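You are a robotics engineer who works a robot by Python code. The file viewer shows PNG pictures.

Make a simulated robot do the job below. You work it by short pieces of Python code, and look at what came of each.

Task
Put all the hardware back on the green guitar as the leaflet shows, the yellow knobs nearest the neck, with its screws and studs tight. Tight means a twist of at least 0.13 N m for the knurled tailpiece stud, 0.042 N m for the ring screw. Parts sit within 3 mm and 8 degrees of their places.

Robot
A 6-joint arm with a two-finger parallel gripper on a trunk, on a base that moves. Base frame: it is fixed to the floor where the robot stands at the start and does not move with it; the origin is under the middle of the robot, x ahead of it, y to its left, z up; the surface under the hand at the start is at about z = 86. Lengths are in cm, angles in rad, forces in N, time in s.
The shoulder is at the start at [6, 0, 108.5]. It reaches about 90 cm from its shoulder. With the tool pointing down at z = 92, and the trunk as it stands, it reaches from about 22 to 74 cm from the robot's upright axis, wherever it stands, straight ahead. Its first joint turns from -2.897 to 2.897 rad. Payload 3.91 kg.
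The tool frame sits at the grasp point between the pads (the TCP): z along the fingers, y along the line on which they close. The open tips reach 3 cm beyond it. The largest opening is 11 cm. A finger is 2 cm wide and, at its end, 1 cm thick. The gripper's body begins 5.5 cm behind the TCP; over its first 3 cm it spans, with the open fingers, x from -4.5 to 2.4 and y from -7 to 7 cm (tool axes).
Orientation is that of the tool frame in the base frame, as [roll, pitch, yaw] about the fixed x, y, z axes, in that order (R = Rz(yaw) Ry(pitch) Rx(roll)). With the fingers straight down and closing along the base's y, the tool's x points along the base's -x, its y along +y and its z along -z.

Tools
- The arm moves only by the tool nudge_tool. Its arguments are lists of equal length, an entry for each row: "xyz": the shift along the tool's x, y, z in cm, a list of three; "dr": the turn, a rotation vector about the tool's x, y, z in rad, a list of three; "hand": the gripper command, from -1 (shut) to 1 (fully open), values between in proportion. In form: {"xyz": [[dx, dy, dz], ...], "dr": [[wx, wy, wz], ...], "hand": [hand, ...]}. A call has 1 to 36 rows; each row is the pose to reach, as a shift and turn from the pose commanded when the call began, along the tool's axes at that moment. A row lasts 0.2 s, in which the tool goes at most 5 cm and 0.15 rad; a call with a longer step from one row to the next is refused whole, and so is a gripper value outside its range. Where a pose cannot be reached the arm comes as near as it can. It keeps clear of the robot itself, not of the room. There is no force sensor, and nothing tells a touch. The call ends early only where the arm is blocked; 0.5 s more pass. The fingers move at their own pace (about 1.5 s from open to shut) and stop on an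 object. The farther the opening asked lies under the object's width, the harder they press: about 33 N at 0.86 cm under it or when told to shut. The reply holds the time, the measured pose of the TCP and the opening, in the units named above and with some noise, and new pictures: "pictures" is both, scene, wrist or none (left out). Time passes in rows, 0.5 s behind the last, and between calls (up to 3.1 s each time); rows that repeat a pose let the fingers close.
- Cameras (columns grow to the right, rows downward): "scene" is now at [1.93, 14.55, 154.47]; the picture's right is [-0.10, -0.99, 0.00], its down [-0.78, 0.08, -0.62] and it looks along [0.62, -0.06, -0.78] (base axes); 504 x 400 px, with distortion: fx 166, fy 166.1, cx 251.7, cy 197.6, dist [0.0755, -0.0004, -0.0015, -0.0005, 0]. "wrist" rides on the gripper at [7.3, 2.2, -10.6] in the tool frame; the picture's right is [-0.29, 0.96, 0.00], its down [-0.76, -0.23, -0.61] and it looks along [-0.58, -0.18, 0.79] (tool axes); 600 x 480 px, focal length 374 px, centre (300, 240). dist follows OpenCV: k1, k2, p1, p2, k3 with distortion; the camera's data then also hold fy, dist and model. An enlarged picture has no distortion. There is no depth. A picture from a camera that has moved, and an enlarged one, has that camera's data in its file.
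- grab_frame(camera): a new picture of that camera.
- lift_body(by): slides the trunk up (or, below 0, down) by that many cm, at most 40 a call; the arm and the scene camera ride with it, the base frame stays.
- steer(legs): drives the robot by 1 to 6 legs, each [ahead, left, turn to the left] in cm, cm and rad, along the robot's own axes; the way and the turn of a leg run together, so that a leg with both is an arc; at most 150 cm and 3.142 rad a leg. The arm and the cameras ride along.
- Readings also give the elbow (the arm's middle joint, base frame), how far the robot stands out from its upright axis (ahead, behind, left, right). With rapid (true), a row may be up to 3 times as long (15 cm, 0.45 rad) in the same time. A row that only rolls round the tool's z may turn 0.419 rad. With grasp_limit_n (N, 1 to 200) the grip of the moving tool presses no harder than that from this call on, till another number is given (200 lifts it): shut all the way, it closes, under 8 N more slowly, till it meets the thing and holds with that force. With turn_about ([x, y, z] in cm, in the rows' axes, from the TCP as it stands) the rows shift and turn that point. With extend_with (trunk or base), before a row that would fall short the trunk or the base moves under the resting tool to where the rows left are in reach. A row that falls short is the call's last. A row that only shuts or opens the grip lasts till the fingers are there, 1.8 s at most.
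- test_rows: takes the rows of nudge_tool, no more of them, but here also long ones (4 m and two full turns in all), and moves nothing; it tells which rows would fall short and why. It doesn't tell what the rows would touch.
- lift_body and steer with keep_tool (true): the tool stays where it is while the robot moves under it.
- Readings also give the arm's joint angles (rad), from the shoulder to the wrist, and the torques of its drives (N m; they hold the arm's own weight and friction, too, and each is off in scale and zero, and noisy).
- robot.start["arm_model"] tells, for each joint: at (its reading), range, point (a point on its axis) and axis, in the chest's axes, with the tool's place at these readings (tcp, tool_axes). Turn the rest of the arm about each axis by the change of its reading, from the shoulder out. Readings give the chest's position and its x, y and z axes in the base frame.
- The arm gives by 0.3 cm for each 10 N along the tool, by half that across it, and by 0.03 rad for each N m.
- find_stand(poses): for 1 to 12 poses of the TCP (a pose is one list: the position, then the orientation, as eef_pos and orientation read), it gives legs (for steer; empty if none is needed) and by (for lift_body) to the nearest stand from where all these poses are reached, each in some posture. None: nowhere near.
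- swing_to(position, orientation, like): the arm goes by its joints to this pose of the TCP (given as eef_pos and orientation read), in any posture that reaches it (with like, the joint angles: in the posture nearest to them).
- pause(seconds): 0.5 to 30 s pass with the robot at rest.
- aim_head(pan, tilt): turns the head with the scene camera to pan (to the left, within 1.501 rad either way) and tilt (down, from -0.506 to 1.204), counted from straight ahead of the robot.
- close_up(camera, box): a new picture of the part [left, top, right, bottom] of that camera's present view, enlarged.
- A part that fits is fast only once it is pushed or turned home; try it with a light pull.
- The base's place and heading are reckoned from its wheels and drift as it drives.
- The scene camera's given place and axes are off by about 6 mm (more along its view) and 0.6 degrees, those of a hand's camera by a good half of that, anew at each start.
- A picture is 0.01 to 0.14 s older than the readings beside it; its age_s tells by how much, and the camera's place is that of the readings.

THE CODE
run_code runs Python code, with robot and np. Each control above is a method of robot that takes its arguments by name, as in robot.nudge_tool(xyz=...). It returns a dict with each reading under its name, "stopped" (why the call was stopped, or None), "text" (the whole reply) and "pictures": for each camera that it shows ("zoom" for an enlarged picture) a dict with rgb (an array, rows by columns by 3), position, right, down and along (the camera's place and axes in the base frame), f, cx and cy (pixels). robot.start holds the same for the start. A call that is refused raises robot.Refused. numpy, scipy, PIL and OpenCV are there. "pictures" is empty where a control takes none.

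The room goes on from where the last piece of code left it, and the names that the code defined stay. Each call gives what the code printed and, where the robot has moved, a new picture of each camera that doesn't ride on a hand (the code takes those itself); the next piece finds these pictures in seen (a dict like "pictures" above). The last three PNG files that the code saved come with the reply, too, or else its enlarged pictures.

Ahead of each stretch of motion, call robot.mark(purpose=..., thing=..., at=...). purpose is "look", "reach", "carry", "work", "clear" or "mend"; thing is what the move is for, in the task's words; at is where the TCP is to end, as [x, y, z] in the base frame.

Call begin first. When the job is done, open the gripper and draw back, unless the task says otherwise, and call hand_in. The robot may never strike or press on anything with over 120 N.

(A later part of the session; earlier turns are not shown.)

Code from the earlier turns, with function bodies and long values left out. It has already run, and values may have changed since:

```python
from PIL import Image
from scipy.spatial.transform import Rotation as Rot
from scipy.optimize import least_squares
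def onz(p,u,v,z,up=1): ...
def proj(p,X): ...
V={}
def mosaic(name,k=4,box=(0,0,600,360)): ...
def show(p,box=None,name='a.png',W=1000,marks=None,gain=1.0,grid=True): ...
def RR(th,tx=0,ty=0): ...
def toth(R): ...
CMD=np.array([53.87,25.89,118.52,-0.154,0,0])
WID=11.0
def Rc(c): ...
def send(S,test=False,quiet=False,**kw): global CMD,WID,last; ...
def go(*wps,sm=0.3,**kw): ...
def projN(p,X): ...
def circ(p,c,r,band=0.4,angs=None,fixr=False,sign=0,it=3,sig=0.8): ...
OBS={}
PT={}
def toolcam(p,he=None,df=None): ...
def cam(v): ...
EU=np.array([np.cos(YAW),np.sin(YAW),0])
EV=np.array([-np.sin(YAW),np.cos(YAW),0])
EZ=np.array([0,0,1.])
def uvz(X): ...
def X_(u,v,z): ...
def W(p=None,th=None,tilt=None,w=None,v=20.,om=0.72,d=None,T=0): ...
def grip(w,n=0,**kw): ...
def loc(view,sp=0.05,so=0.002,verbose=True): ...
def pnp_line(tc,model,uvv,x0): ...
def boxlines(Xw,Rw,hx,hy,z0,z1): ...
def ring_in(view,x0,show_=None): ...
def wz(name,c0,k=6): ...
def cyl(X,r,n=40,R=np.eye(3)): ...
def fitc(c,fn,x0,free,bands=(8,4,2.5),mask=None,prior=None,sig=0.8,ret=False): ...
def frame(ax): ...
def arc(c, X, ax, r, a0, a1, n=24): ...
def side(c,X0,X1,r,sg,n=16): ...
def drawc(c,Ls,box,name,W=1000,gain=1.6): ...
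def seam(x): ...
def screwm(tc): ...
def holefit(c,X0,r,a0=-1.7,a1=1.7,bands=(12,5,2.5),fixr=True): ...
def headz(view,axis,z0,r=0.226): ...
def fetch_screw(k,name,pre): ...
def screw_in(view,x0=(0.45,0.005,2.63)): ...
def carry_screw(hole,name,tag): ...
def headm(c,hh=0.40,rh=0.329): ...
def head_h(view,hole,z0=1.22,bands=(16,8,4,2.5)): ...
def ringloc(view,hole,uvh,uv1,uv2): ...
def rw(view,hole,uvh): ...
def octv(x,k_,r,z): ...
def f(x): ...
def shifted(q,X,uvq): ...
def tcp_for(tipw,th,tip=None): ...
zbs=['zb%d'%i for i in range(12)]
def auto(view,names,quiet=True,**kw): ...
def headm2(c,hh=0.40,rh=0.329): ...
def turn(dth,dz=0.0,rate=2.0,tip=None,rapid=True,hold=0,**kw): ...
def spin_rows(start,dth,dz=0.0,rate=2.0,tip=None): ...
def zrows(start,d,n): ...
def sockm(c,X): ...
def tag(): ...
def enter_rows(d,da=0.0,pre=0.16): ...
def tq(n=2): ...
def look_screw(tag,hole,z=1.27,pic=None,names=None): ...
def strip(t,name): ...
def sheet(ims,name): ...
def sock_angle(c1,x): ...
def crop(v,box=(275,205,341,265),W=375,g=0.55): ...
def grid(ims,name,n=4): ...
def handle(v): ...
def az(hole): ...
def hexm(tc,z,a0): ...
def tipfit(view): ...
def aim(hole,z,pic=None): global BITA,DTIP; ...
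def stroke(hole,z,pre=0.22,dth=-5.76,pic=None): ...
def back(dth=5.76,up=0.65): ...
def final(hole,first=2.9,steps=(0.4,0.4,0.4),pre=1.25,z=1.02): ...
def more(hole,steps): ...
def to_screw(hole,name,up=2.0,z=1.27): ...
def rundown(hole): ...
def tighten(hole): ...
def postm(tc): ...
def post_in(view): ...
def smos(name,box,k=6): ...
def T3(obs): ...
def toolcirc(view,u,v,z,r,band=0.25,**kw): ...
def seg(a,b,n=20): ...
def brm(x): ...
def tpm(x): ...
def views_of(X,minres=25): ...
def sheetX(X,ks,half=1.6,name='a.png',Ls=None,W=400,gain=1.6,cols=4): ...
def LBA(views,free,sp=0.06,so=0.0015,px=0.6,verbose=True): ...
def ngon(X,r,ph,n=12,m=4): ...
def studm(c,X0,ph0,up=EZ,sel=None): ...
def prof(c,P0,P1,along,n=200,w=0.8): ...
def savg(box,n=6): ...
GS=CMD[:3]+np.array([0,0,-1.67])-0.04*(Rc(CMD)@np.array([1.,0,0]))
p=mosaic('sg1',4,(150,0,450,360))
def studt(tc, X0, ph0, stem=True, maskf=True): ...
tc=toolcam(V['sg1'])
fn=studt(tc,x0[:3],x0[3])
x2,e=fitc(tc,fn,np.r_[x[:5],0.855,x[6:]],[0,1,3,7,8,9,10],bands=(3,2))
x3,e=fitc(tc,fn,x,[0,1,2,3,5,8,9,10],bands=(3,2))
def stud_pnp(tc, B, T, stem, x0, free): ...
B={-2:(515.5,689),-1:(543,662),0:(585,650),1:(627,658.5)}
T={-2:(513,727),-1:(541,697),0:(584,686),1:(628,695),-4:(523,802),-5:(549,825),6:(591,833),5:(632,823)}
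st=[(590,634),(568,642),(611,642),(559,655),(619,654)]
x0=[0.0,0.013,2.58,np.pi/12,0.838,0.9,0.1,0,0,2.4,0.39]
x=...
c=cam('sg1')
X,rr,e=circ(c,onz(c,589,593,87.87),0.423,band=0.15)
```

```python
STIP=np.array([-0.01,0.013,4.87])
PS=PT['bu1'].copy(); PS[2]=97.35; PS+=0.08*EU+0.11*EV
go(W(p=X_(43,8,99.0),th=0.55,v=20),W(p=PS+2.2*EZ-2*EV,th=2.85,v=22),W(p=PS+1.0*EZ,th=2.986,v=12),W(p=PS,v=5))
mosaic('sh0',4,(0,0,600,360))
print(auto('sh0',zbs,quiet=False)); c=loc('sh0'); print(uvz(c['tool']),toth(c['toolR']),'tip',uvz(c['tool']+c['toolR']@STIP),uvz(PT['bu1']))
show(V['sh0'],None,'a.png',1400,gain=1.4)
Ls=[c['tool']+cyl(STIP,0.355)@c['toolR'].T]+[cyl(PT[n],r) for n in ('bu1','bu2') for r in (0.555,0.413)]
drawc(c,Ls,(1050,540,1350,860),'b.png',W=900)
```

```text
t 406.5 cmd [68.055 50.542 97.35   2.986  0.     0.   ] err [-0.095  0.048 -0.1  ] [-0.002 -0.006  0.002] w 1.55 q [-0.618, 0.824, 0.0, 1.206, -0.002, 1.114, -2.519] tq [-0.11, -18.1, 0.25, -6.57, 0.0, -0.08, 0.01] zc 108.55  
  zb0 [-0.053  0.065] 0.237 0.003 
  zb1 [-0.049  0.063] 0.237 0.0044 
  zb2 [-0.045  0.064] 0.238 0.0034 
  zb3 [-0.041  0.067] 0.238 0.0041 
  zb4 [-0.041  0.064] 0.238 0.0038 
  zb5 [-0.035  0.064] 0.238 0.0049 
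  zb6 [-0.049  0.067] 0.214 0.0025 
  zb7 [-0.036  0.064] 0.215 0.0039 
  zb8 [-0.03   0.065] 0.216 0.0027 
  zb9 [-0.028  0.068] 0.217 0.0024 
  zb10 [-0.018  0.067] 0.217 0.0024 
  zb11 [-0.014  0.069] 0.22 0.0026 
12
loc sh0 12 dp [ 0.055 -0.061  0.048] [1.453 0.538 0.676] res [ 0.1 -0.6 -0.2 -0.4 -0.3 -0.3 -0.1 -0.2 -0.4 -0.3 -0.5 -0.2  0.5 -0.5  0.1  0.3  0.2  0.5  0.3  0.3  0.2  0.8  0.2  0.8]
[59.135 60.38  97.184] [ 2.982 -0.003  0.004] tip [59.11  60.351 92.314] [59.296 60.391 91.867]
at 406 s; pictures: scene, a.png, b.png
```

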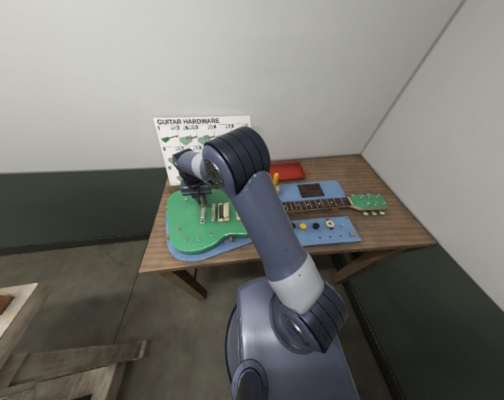

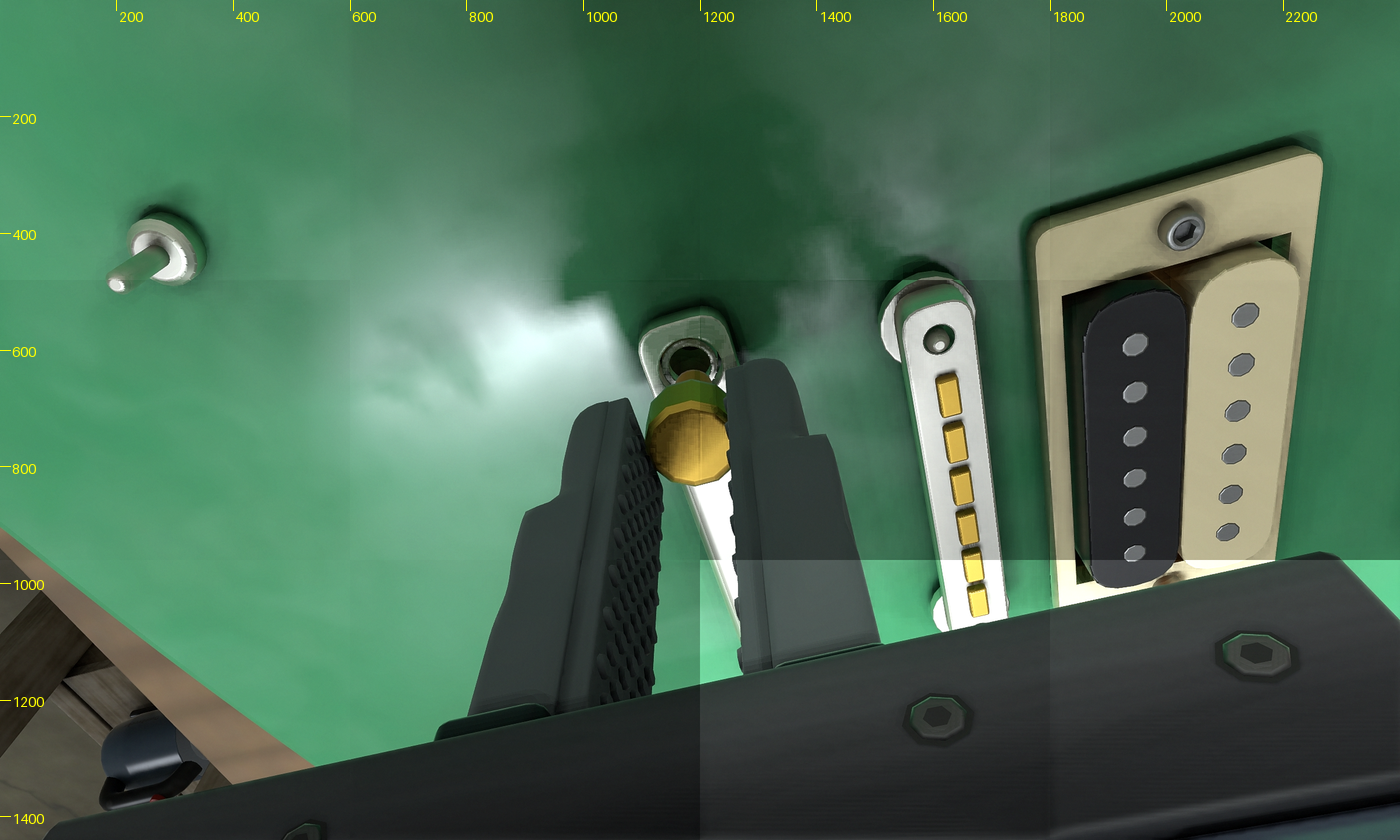

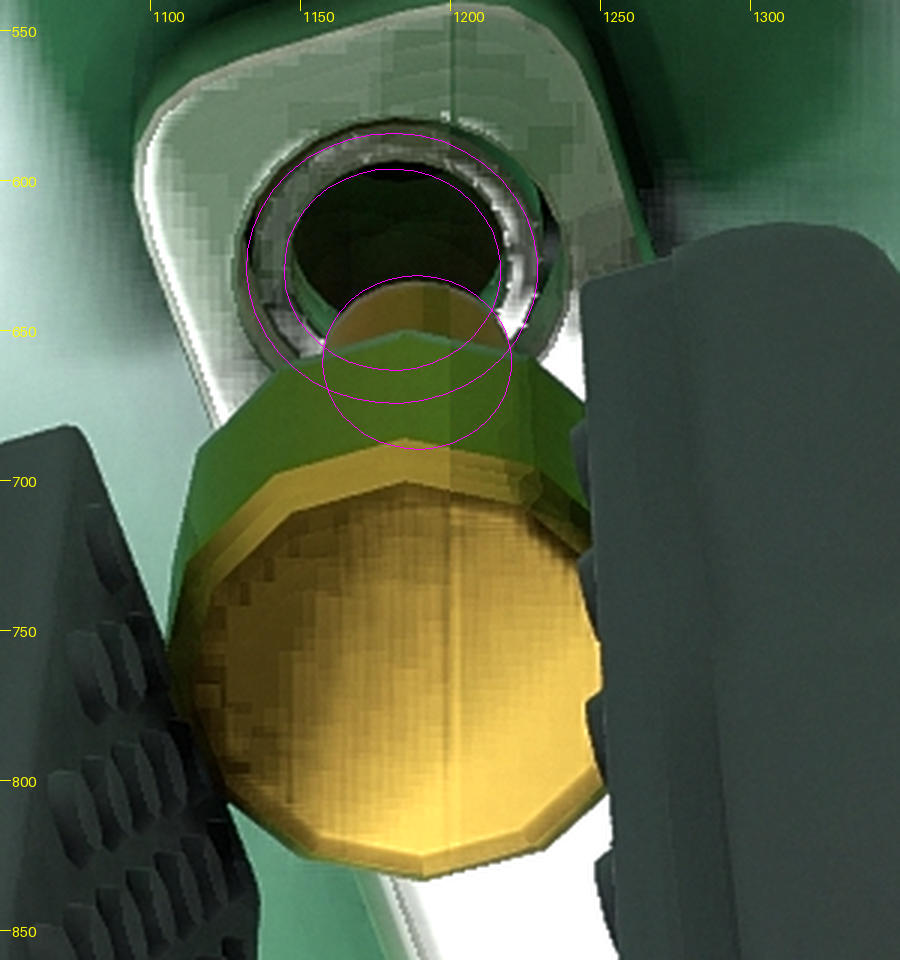

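```python
PS=PS+0.215*EU+0.03*EV
go(W(p=PS-0.15*EZ,v=2))
def stud_state(name,pr=True):
    mosaic(name,4,(150,0,600,240))
    n=auto(name,zbs); c=loc(name,verbose=False)
    if pr: print(name,n,'tool',uvz(c['tool']),toth(c['toolR']),'cmd',uvz(CMD[:3]))
    return c
c=stud_state('sh1')
print('tip',uvz(c['tool']+c['toolR']@STIP))
Ls=[c['tool']+cyl(STIP,0.355)@c['toolR'].T]+[cyl(PT[n],r) for n in ('bu1',) for r in (0.555,0.413)]
drawc(c,Ls,(490,560,690,760),'b.png',W=900)
```

```text
t 407.3 cmd [68.272 50.538 97.2    2.986  0.     0.   ] err [-0.082 -0.168  0.06 ] [-0.002 -0.005 -0.   ] w 1.55 q [-0.614, 0.829, 0.0, 1.197, -0.002, 1.117, -2.522] tq [-0.23, -17.55, 0.29, -7.21, 0.03, 0.08, -0.02] zc 108.55  
sh1 11 tool [59.417 60.366 97.135] [ 2.982 -0.003  0.002] cmd [59.591 60.531 97.2  ]
tip [59.399 60.339 92.265]
at 407 s; pictures: scene, b.png
```

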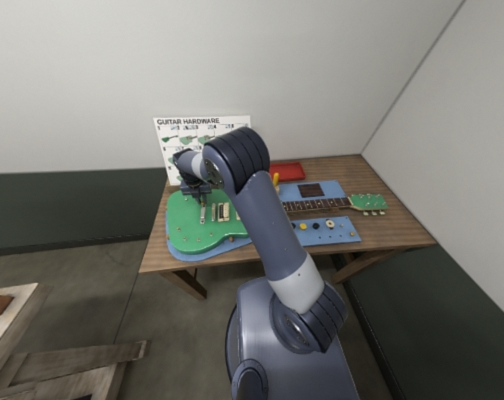

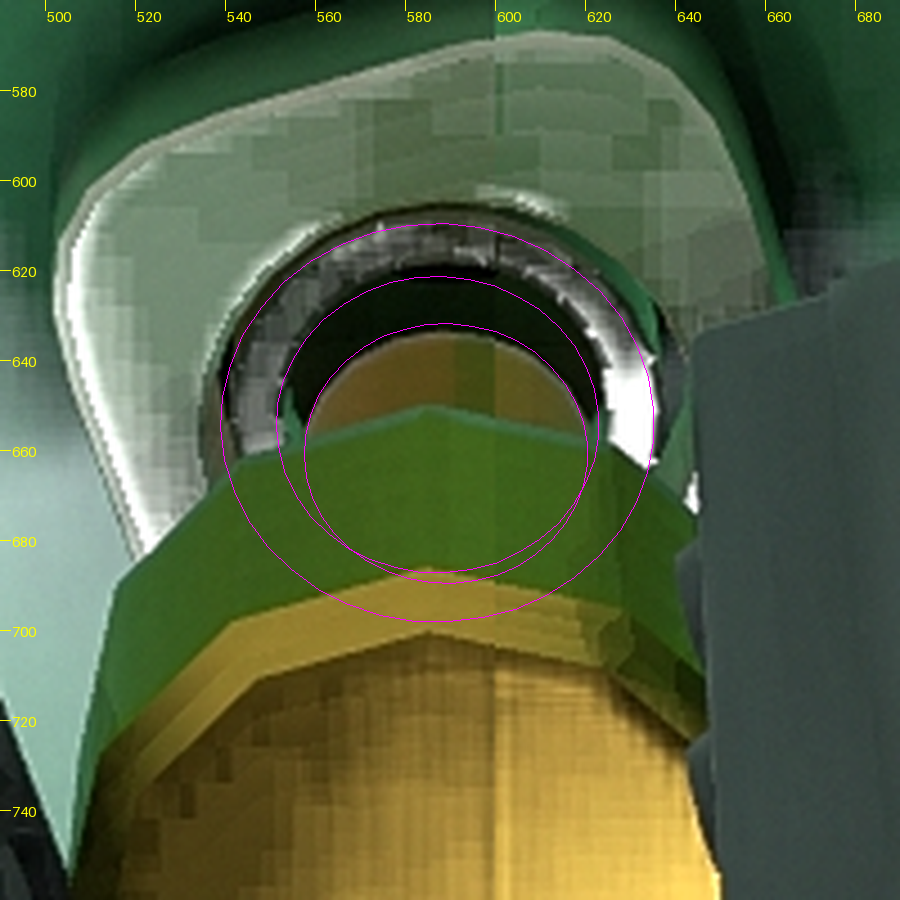

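```python
PS=CMD[:3]-0.04*EU+0.04*EV
go(W(p=PS-0.2*EZ,v=2),W(p=PS-0.95*EZ,v=2))
c=stud_state('sh2')
show(V['sh2'],(440,520,760,860),'b.png',800,gain=1.5)
```

```text
t 408.4 cmd [68.239 50.584 96.25   2.986  0.     0.   ] err [-0.089 -0.044 -0.06 ] [-0.002 -0.006  0.002] w 1.55 q [-0.618, 0.845, 0.0, 1.204, -0.003, 1.096, -2.519] tq [0.12, -17.48, 0.25, -7.49, 0.08, -0.17, -0.02] zc 108.55  
sh2 9 tool [59.34  60.459 96.146] [ 2.982 -0.002  0.002] cmd [59.551 60.571 96.25 ]
at 408 s; pictures: scene, b.png
```

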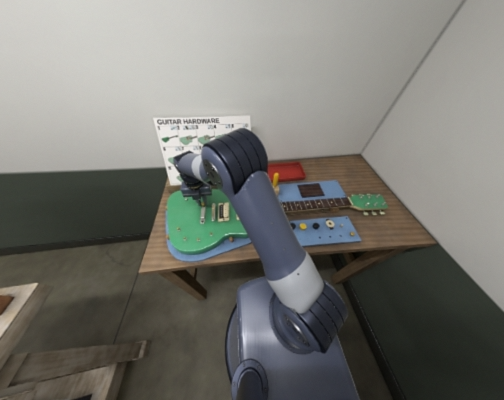

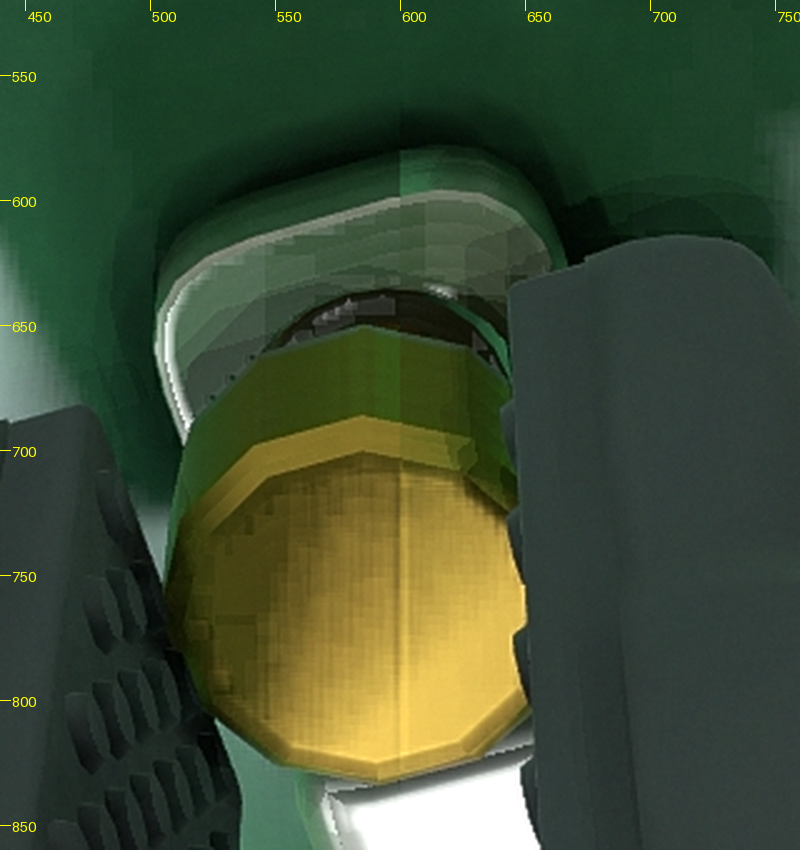

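```python
PS=CMD[:3]-0.03*EV
go(W(p=PS-0.5*EZ,v=1.5))
c=stud_state('sh3')
show(V['sh3'],(440,520,760,860),'b.png',800,gain=1.5)
```

```text
t 409.3 cmd [68.234 50.554 95.75   2.986  0.     0.   ] err [-0.204 -0.094  0.13 ] [-0.002 -0.006  0.004] w 1.55 q [-0.618, 0.85, 0.0, 1.204, -0.003, 1.093, -2.519] tq [-1.11, -16.17, 0.09, -7.5, 0.17, -0.76, 0.05] zc 108.57  
sh3 9 tool [59.318 60.39  95.861] [ 2.981 -0.004  0.006] cmd [59.551 60.541 95.75 ]
at 409 s; pictures: scene, b.png
```

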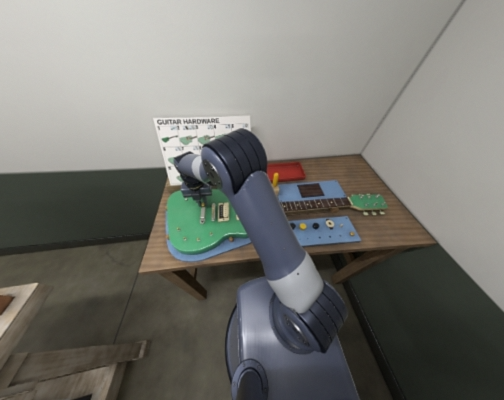

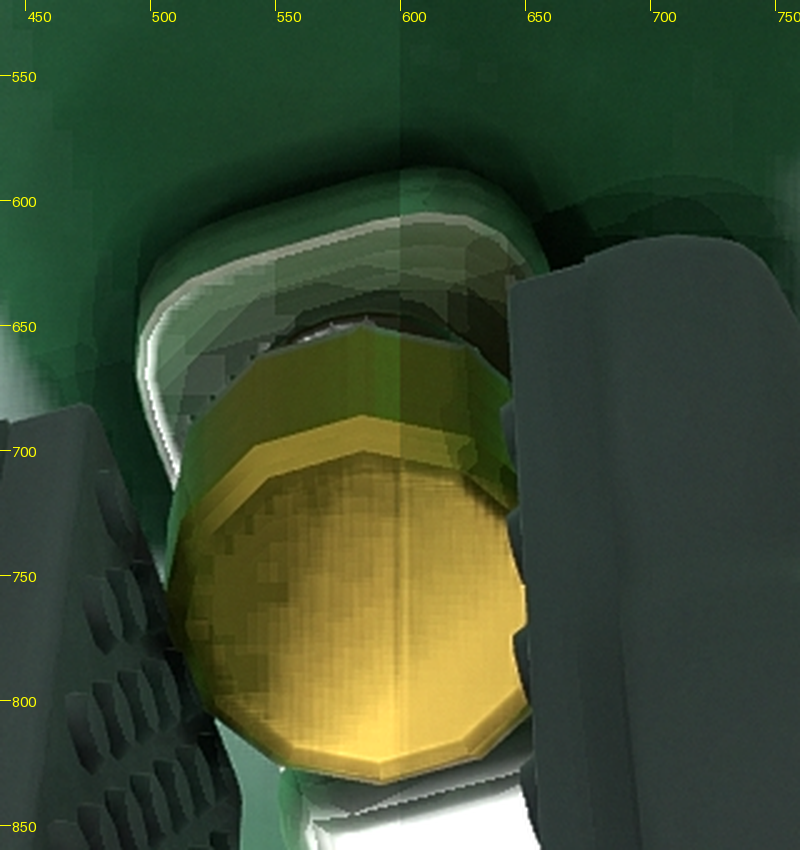

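```python
AX1=X_(59.45,60.515,96.75)
robot.mark(purpose='work',thing='first tailpiece stud',at=list(AX1-0.7*EZ))
send([np.r_[CMD[:2],95.9,CMD[3:],0.0]]+[np.r_[CMD[:2],95.9,CMD[3:],2.1]]*2)
go(W(p=AX1,v=4))
mosaic('st0',4,(150,0,600,360)); print(auto('st0',zbs)); c=loc('st0')
def studfit(view,X0,ph=None,free=(0,1,3),ret=False):
    c=cam(view); best=None
    for p_ in (np.arange(0,np.pi/6,0.09) if ph is None else [ph]):
        x,e=fitc(c,studm(c,X0,p_),[*X0,p_,0.838,0.88,0.09],list(free),bands=(7,4,2))
        if best is None or e<best[1]: best=(x,e)
    return best
X0=PT['bu1'].copy(); X0[2]=93.36
x,e=studfit('st0',X0,free=(1,2,3)); print(uvz(x[:3]),x[3:],e)
u=proj(c,X0); drawc(c,studm(c,X0,x[3])(x),(u[0]-150,u[1]-170,u[0]+150,u[1]+130),'a.png',W=800)
```

```text
t 410.0 cmd [68.234 50.554 95.9    2.986  0.     0.   ] err [-0.004  0.036 -0.03 ] [-0.003  0.002  0.004] w 2.08 q [-0.616, 0.85, 0.0, 1.206, 0.003, 1.087, -2.524] tq [-0.65, -18.37, 0.38, -6.54, 0.02, -0.08, 0.03] zc 108.55  
t 411.0 cmd [68.13  50.544 96.75   2.986  0.     0.   ] err [0.03  0.006 0.05 ] [-0.003  0.002  0.004] w 2.08 q [-0.614, 0.833, 0.0, 1.208, 0.003, 1.101, -2.524] tq [-0.74, -17.89, 0.31, -6.65, 0.0, 0.03, 0.05] zc 108.55  
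12
loc st0 12 dp [-0.078  0.078  0.006] [ 2.671  0.481 -1.499] res [-0.1 -0.2 -0.2 -0.3 -0.4 -0.1 -0.2 -0.1 -0.4 -0.4 -0.4 -0.1  0.4 -0.3  0.1  0.3  0.2  0.4  0.4  0.1  0.1  0.4  0.3  0.5]
[59.299 60.372 93.434] [0.117 0.838 0.88  0.09 ] 0.31109296391421043
at 411 s; pictures: scene, a.png
```

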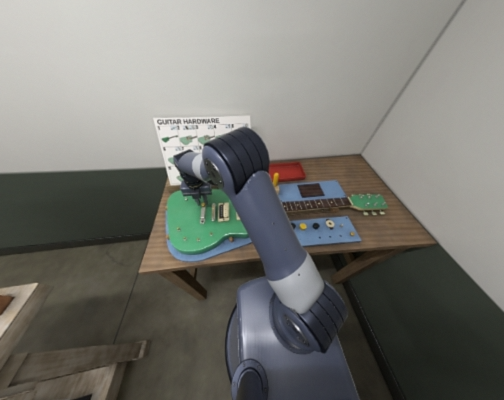

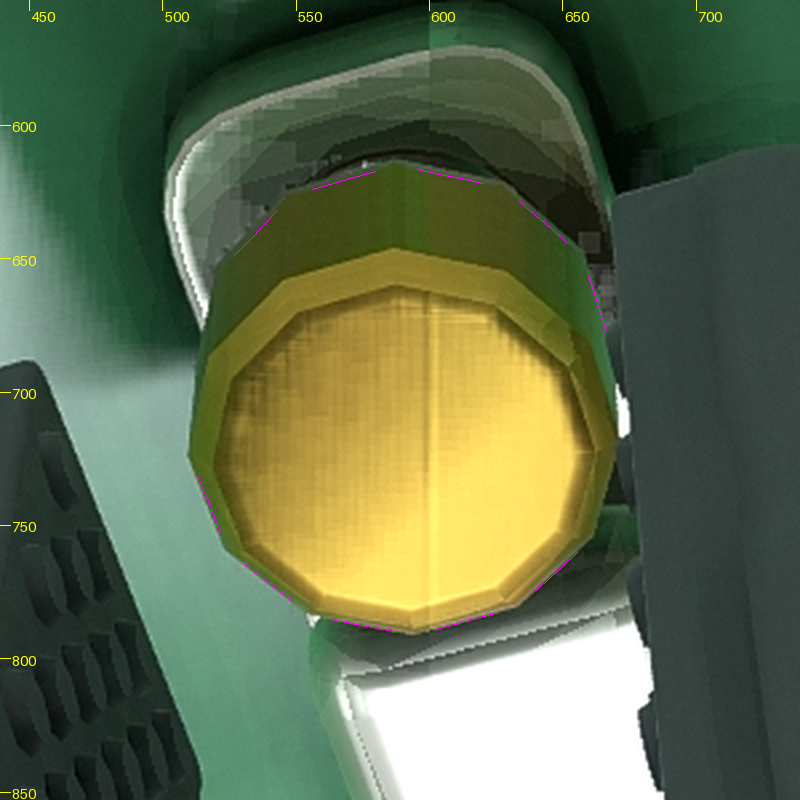

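```python
Z0=np.zeros(3)
def rollrows(start,th1,dz=0.0,w=None,rate=0.41):
    n=max(1,int(np.ceil(abs(th1-start[3])/rate+(1 if abs(th1-start[3])>1.2 else 0))))
    wts=np.ones(n)
    if abs(th1-start[3])>1.2: wts[0]=wts[-1]=0.5
    fr=np.cumsum(wts)/wts.sum()
    return [np.r_[start[:2],start[2]+dz*f_,start[3]+(th1-start[3])*f_,start[4:6],WID if w is None else w] for f_ in fr]
S=[np.r_[AX1,3.16,0,0,0.6],np.r_[AX1,3.33,0,0,0.6],np.r_[AX1,3.33,0,0,0.6],np.r_[AX1[:2],96.5,3.33,0,0,0.6],np.r_[AX1[:2],96.22,3.33,0,0,0.6]]
send(S,rapid=True)
c=stud_state('st1')
send(rollrows(CMD,-2.39,-0.115),rapid=True)
mosaic('st2',4,(0,0,600,360)); print(auto('st2',zbs)); c=loc('st2'); print(uvz(c['tool']))
show(V['st2'],None,'a.png',1400,gain=1.4)
show(V['st1'],(440,520,760,860),'b.png',700,gain=1.5)
```

```text
t 412.2 cmd [68.13  50.544 96.22   3.33   0.     0.   ] err [-0.1    0.016  0.26 ] [ 0.002 -0.003 -0.005] w 0.52 q [-0.618, 0.838, 0.0, 1.21, -0.003, 1.091, -2.866] tq [0.17, -14.31, 0.28, -5.78, 0.01, -0.45, -0.02] zc 108.57  
st1 2 tool [59.29  60.424 96.414] [-2.955 -0.003 -0.005] cmd [59.45  60.515 96.22 ]
t 415.6 cmd [68.13  50.544 96.105 -2.39   0.     0.   ] err [-0.07  -0.054  0.285] [ 0.006 -0.002  0.003] w 0.53 q [-0.616, 0.843, 0.0, 1.203, 0.0, 1.1, 2.847] tq [-0.61, -14.74, 0.35, -5.95, -0.14, -0.47, 0.04] zc 108.56  
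0
Traceback (most recent call last):
  File "code173", line 13, in <module>
    mosaic('st2',4,(0,0,600,360)); print(auto('st2',zbs)); c=loc('st2'); print(uvz(c['tool']))
                                                             ~~~^^^^^^^
  File "code34", line 13, in loc
    r=least_squares(f,np.zeros(6),loss='soft_l1',f_scale=2); DP[view]=r.x
  File "code34", line 12, in <lambda>
    f=lambda x:np.r_[((projN(truecam(p,dp=x),X)-U)*1497.5/p['f']/0.7).ravel(),x[:3]/sp,x[3:]/so]
                       ~~~~~^^^^^^^^^^^^^^^^^^^
  File "code15", line 2, in projN
    v=np.asarray(X,float)-np.array(p['position']); z=v@np.array(p['along'])
      ~~~~~~~~~~~~~~~~~~~^~~~~~~~~~~~~~~~~~~~~~~~
ValueError: operands could not be broadcast together with shapes (0,) (3,)
at 416 s; pictures: scene, 1258_zoom.png, 1259_zoom.png, 1260_zoom.png
```

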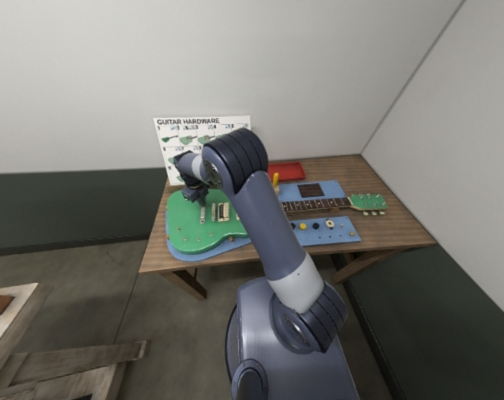

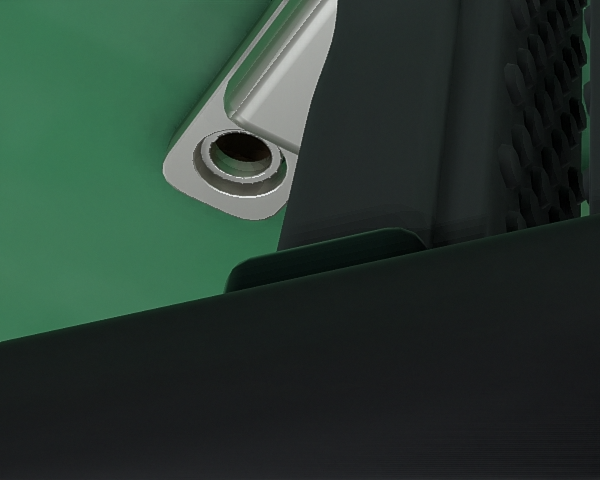

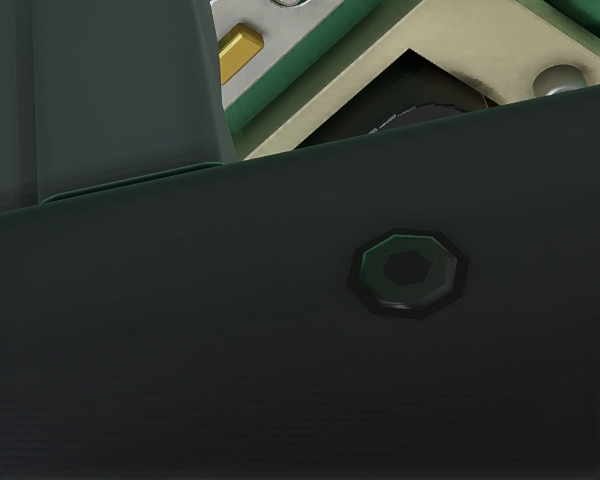

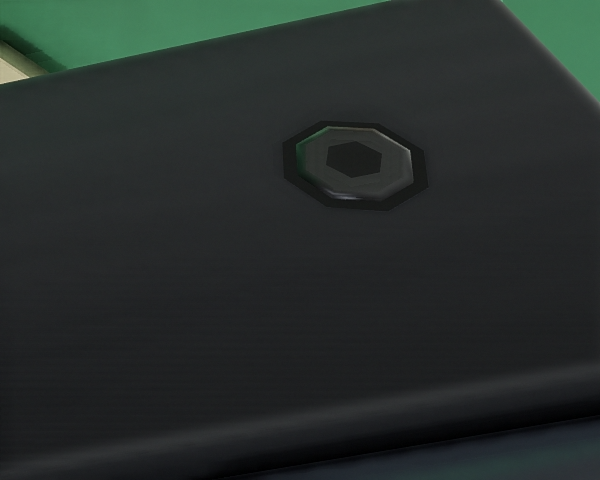

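```python
show(V['st1'],(460,560,720,820),'a.png',700,gain=1.7); A=Image.open('a.png').copy()
show(V['st2'],(1060,560,1320,820),'a.png',700,gain=1.7); B=Image.open('a.png').copy()
S=Image.new('RGB',(1400,700)); S.paste(A,(0,0)); S.paste(B,(700,0)); S.save('a.png')
show(V['st2'],None,'b.png',1400,gain=1.4)
```

```text
at 416 s; pictures: a.png, b.png
```

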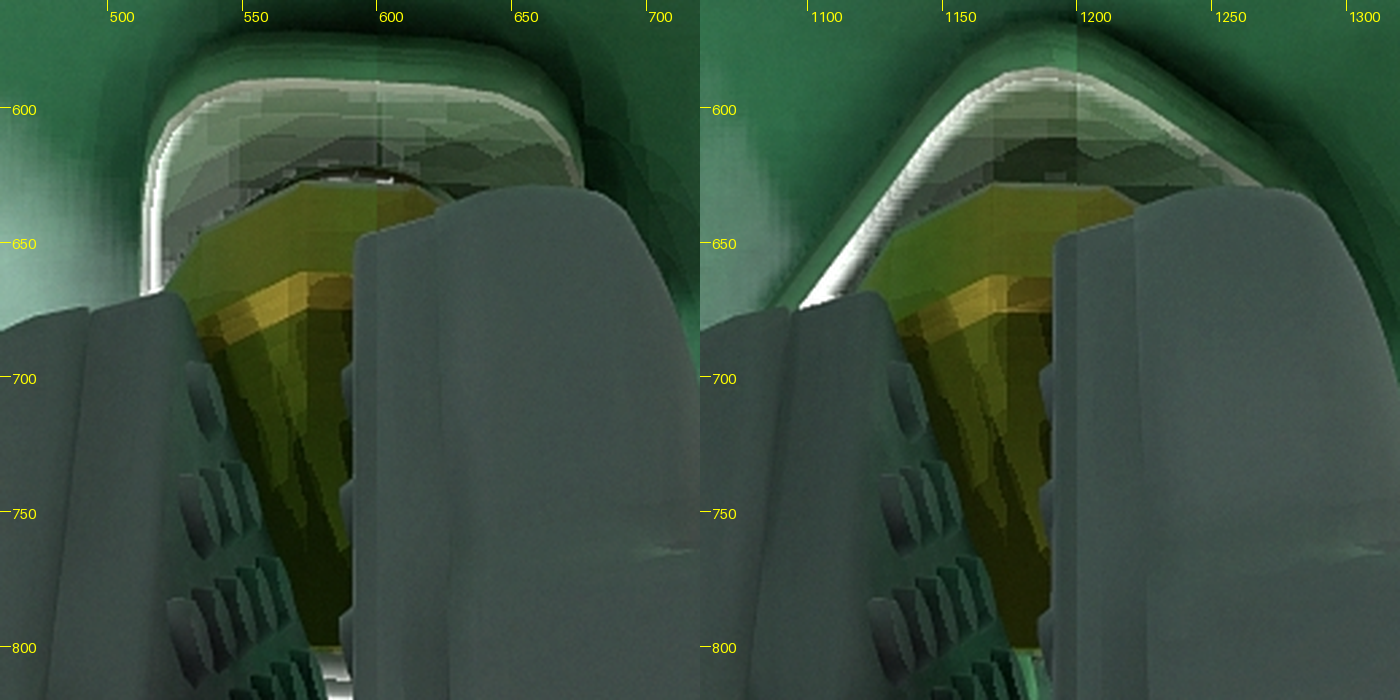

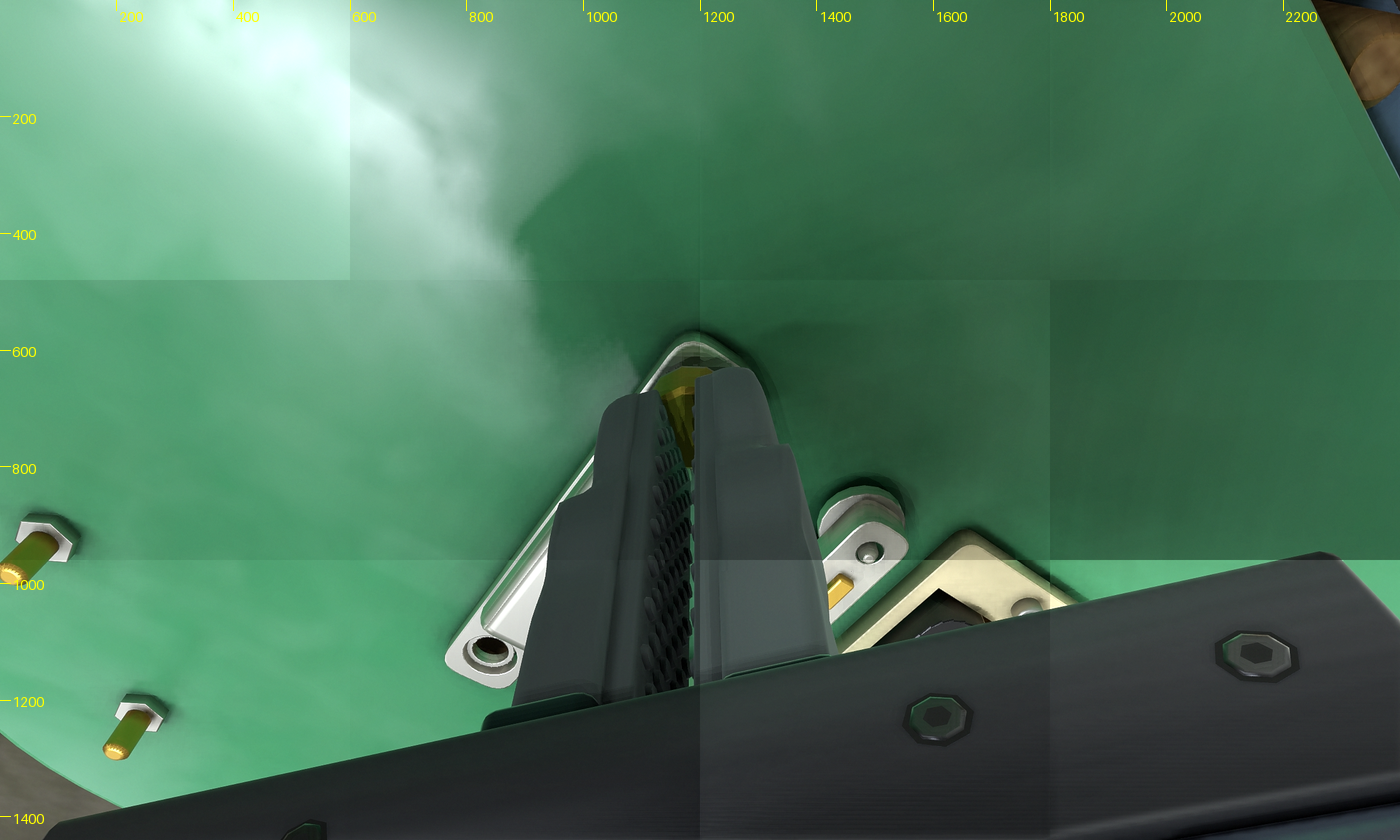

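```python
def back_and_press(ax,zup,zpress,th0):
    st=np.r_[ax[:2],zup,CMD[3:6]]
    S=[np.r_[st,WID]]+rollrows(st,th0)+[np.r_[ax[:2],zpress,th0,0,0,WID]]
    return S
send(back_and_press(AX1,96.75,96.11,3.33),rapid=True)
mosaic('st3',4,(150,0,600,360)); print(auto('st3',zbs)); c=loc('st3'); print(uvz(c['tool']))
for k in ('st1','st3'): print(k,{n:OBS[(k,n)] for kk,n in OBS if kk==k})
show(V['st3'],(460,560,720,820),'a.png',700,gain=1.7)
```

```text
t 419.2 cmd [68.13  50.544 96.11   3.33   0.     0.   ] err [-0.08  -0.074  0.28 ] [ 0.006 -0.003  0.005] w 0.5 q [-0.616, 0.841, 0.0, 1.206, -0.002, 1.098, -2.871] tq [-1.38, -14.52, 0.33, -4.56, 0.18, -0.22, 0.04] zc 108.57  
5
loc st3 5 dp [0.01  0.017 0.019] [0.01  0.399 0.181] res [ 0.1 -0.2 -0.   0.   0.1 -0.4 -0.3  0.2 -0.   0.5]
[59.257 60.358 96.256]
st1 {'zb0': array([1448.007,  872.738]), 'zb6': array([1285.307,  866.334])}
st3 {'zb0': array([1447.106,  878.384]), 'zb1': array([1413.122,  947.925]), 'zb6': array([1284.53 ,  871.717]), 'zb7': array([1255.976,  941.873]), 'zb8': array([1229.136, 1007.426])}
at 419 s; pictures: scene, a.png
```

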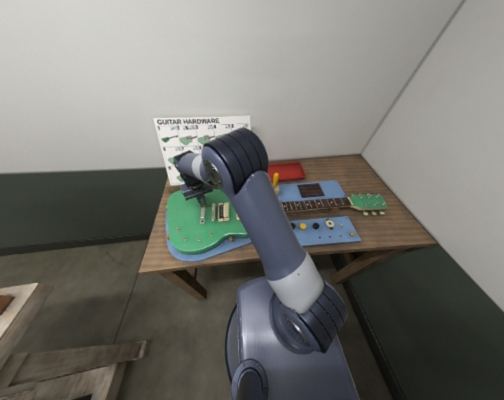

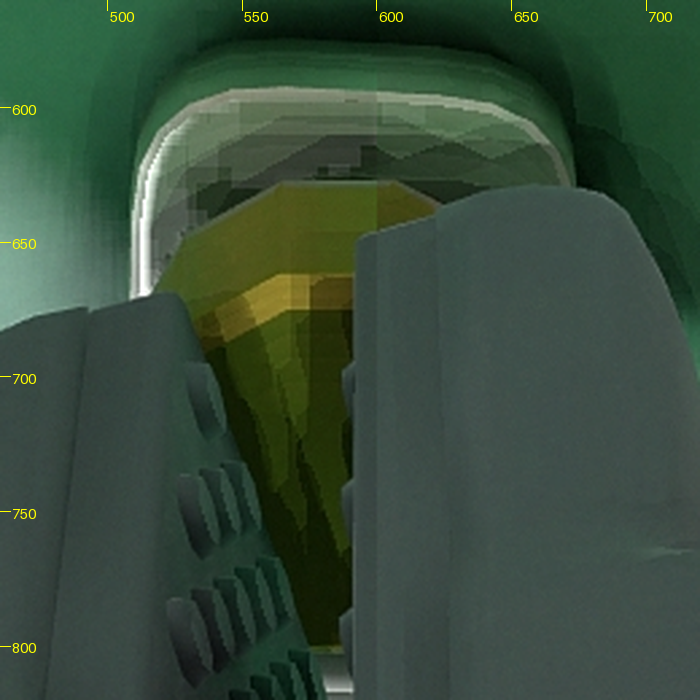

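```python
zp=96.11
for i in range(2):
    send(rollrows(CMD,-2.39,-0.115),rapid=True); zp-=0.115
    send(back_and_press(AX1,zp+0.62,zp,3.33),rapid=True)
    k='st%d'%(4+i); mosaic(k,4,(150,0,600,360)); print(auto(k,zbs)); c=loc(k); print(uvz(c['tool']))
show(V[k],(460,560,720,820),'a.png',700,gain=1.7)
```

```text
t 422.6 cmd [68.13  50.544 95.995 -2.39   0.     0.   ] err [ 0.01  -0.084  0.255] [ 0.006 -0.004  0.003] w 0.54 q [-0.616, 0.843, 0.0, 1.206, -0.002, 1.096, 2.848] tq [-0.28, -14.83, 0.17, -5.51, -0.05, -0.51, 0.06] zc 108.42  
t 426.2 cmd [68.13  50.544 95.995  3.33   0.     0.   ] err [ 0.04  -0.084  0.255] [0.001 0.003 0.   ] w 0.51 q [-0.614, 0.841, 0.0, 1.21, 0.005, 1.089, -2.875] tq [0.84, -13.81, 0.38, -5.2, -0.19, -0.14, -0.05] zc 108.43  
5
loc st4 5 dp [ 0.095  0.004 -0.026] [ 0.621 -0.173  1.085] res [ 0.1 -0.3 -0.1 -0.1  0.2 -0.4 -0.3  0.1  0.   0.5]
[59.284 60.393 96.143]
t 429.8 cmd [68.13  50.544 95.88  -2.39   0.     0.   ] err [ 0.02  -0.084  0.25 ] [ 0.002 -0.001 -0.001] w 0.51 q [-0.616, 0.843, 0.0, 1.21, 0.0, 1.087, 2.85] tq [-1.31, -14.69, 0.29, -4.57, 0.14, -0.14, 0.08] zc 108.42  
t 433.6 cmd [68.13  50.544 95.88   3.33   0.     0.   ] err [ 0.01  -0.104  0.25 ] [ 0.002 -0.001  0.002] w 0.53 q [-0.616, 0.843, 0.0, 1.21, -0.002, 1.089, -2.869] tq [-1.1, -15.12, 0.28, -4.57, 0.19, -0.22, 0.04] zc 108.43  
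5
loc st5 5 dp [ 0.015 -0.003  0.042] [-0.381  0.683  0.854] res [ 0.2 -0.2  0.1 -0.1 -0.1 -0.4 -0.4  0.1  0.2  0.7]
[59.271 60.364 96.032]
at 434 s; pictures: scene, a.png
```

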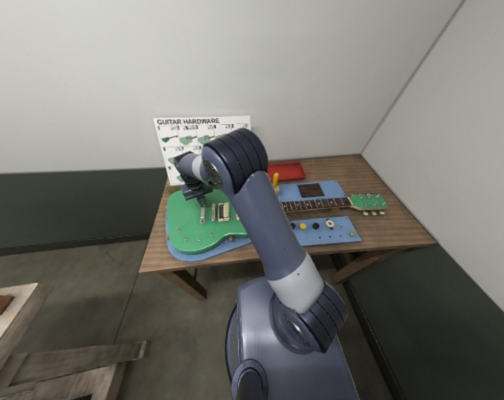

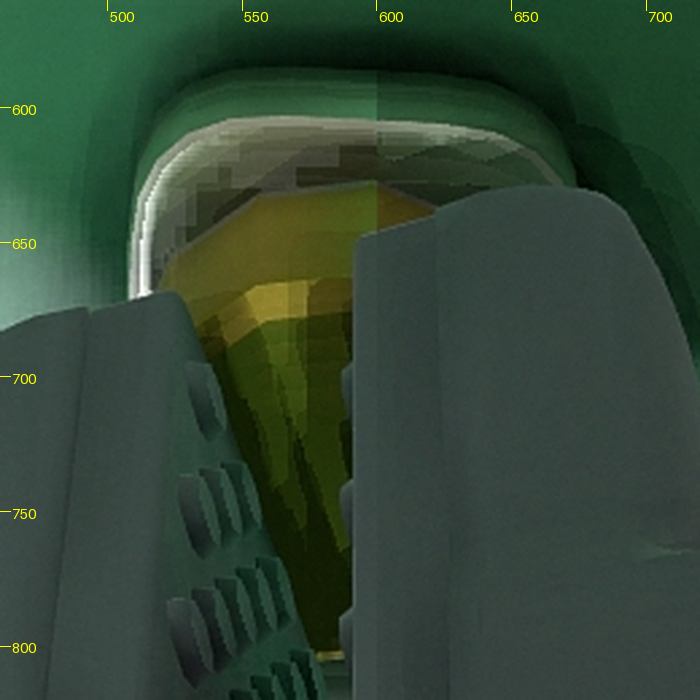

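```python
send(rollrows(CMD,-2.39,-0.115),rapid=True); zp-=0.115
send(back_and_press(AX1,zp+0.62,zp,3.33),rapid=True)
k='st6'; mosaic(k,4,(150,0,600,360)); print(auto(k,zbs)); c=loc(k); print(uvz(c['tool']))
send(rollrows(CMD,0.37,-0.06),rapid=True)
k='st7'; mosaic(k,4,(0,0,600,360)); print(auto(k,zbs)); c=loc(k); print(uvz(c['tool']))
show(V['st6'],(460,560,720,820),'a.png',700,gain=1.7); A=Image.open('a.png').copy()
show(V['st7'],(1060,560,1320,820),'a.png',700,gain=1.7); B=Image.open('a.png').copy()
S=Image.new('RGB',(1400,700)); S.paste(A,(0,0)); S.paste(B,(700,0)); S.save('a.png')
```

```text
t 437.0 cmd [68.13  50.544 95.765 -2.39   0.     0.   ] err [-0.03  -0.124  0.215] [ 0.007 -0.     0.003] w 0.53 q [-0.616, 0.846, 0.0, 1.208, 0.002, 1.089, 2.843] tq [-1.26, -14.99, 0.33, -4.51, 0.11, -0.13, 0.01] zc 108.42  
t 440.6 cmd [68.13  50.544 95.765  3.33   0.     0.   ] err [-0.    -0.174  0.215] [0.001 0.002 0.   ] w 0.54 q [-0.614, 0.845, 0.0, 1.21, 0.003, 1.086, -2.873] tq [-1.02, -14.29, 0.35, -5.47, -0.01, -0.32, 0.05] zc 108.43  
5
loc st6 5 dp [ 0.048 -0.006 -0.051] [1.225 0.079 1.253] res [-0.3 -0.1 -0.2 -0.2 -0.1 -0.3  0.1 -0.1  0.5  0.7]
[59.349 60.368 95.983]
t 442.9 cmd [68.13  50.544 95.705  0.37   0.     0.   ] err [-0.05  -0.144  0.235] [-0.001 -0.001  0.001] w 0.54 q [-0.616, 0.846, 0.0, 1.21, -0.002, 1.087, 0.094] tq [0.16, -13.28, 0.41, -5.26, 0.0, -0.42, 0.11] zc 108.42  
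6
loc st7 6 dp [ 0.01  -0.003  0.013] [-0.622 -0.22   0.598] res [-0.2  0.1 -0.2  0.1  0.1  0.2 -0.1  0.   0.2 -0.3  0.1 -0.2]
[59.337 60.396 95.933]
at 443 s; pictures: scene, a.png
```

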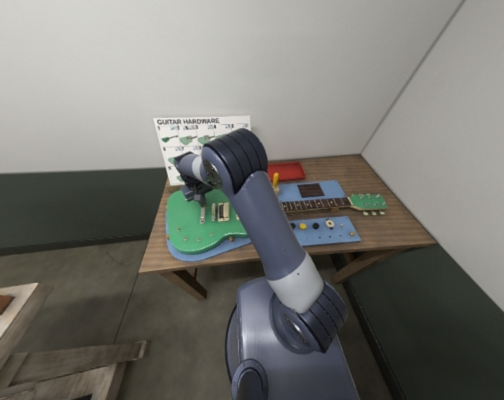

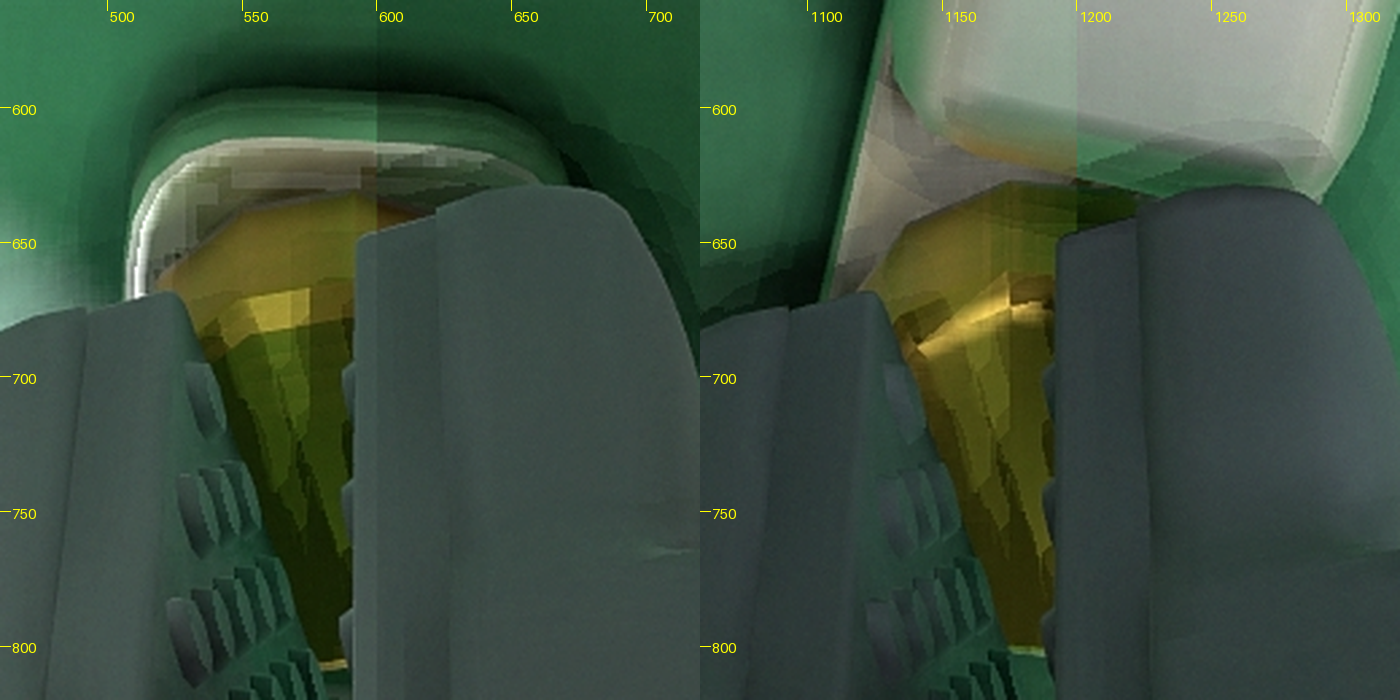

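```python
tc=toolcam(V['st7'])
B={-1:(1137,644),0:(1175,627.5)}; T={-1:(1134,679),0:(1175,661)}
x,r=stud_pnp(tc,B,T,None,[0.0,0.013,3.0,0.1,0.838,0.92,0.1,0,0,2.4,0.39],[0,1,3]); print(x,r)
c=cam('st7'); print(c['toolR'].T@(PT['bu1']-c['tool']))
def worldphase(c,ph):
    d=c['toolR']@np.array([np.cos(ph),np.sin(ph),0]); return np.arctan2(d[1],d[0])%(np.pi/6)
ph=worldphase(c,x[3]); print('vertex phase',ph,'grip thetas',[(ph+np.pi/12+i*np.pi/6) for i in (-2,-1,0,1)])
xb=c['toolR'].T@(PT['bu1']-c['tool'])
x,r=stud_pnp(tc,B,T,None,[xb[0],xb[1],3.0,0.1,0.838,0.92,0.1,0,0,2.4,0.39],[2,3]); print(x,r,worldphase(c,x[3]))
```

```text
[0.013 0.02  3.    0.115 0.838 0.92  0.1   0.    0.    2.4   0.39 ] [ 0.4 -0.7 -0.3 -0.5  1.  -0.1 -1.1  1.2]
[0.029 0.025 4.066]
vertex phase 0.2525566899410625 grip thetas [np.float64(-0.5328414734563858), np.float64(-0.009242697858086957), np.float64(0.5143560777402119), np.float64(1.0379548533385106)]
[0.029 0.025 2.964 0.117 0.838 0.92  0.1   0.    0.    2.4   0.39 ] [ 0.3 -0.7 -0.2 -0.5  0.9 -0.1 -1.   1.2] 0.250852618025202
at 443 s; pictures: none, as the robot has not moved
```

```python
def offpose(ax,th,z,x0=0.55): 
    p=np.r_[ax[:2],z]-RR(th)@np.array([x0,0,0]); return np.r_[p,th,0,0]
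g=offpose(AX1,-0.01,95.38)
S=[np.r_[AX1[:2],96.35,CMD[3:6],0.6],np.r_[offpose(AX1,0.18,96.4,0.3),2.3],np.r_[offpose(AX1,-0.01,96.35),2.3],np.r_[offpose(AX1,-0.01,96.25),2.3],np.r_[offpose(AX1,-0.01,95.8),2.3],np.r_[g,2.3]]
send(S,rapid=True)
p=wz('tmp',(295,180),k=5); show(p,None,'a.png',800,gain=1.5)
grip(0.0,1,grasp_limit_n=200)
def twist(ax,th1,x0=0.55,dz=0.0,step=0.125):
    n=max(1,int(np.ceil(abs(th1-CMD[3])/step))); th0=CMD[3]; z=CMD[2]
    return send([np.r_[offpose(ax,th0+(th1-th0)*(i+1)/n,z+dz*(i+1)/n,x0),WID] for i in range(n)])
twist(AX1,-0.26)
p=wz('tmp2',(295,180),k=5); show(p,None,'b.png',800,gain=1.5)
```

```text
t 444.3 cmd [68.68  50.538 95.38  -0.01   0.     0.   ] err [ 0.02   0.062 -0.06 ] [-0.003 -0.001 -0.001] w 2.32 q [-0.613, 0.864, 0.0, 1.196, 0.0, 1.079, 0.471] tq [-0.39, -18.13, 0.37, -6.89, 0.03, -0.04, -0.05] zc 108.48  
t 445.3 cmd [68.68  50.538 95.38  -0.01   0.     0.   ] err [-0.01   0.012 -0.04 ] [-0.002 -0.002 -0.001] w 1.56 q [-0.613, 0.864, 0.0, 1.194, -0.002, 1.08, 0.469] tq [-1.82, -18.23, 0.28, -7.19, 0.51, -0.22, 0.06] zc 108.48  
t 446.1 cmd [68.662 50.402 95.38  -0.26   0.     0.   ] err [-0.052 -0.012 -0.02 ] [ 0.005 -0.003  0.001] w 1.56 q [-0.611, 0.864, 0.0, 1.197, -0.003, 1.08, 0.714] tq [-0.55, -17.09, 0.18, -5.29, 0.3, 0.16, 0.17] zc 108.49
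at 446 s; pictures: scene, a.png, b.png
```

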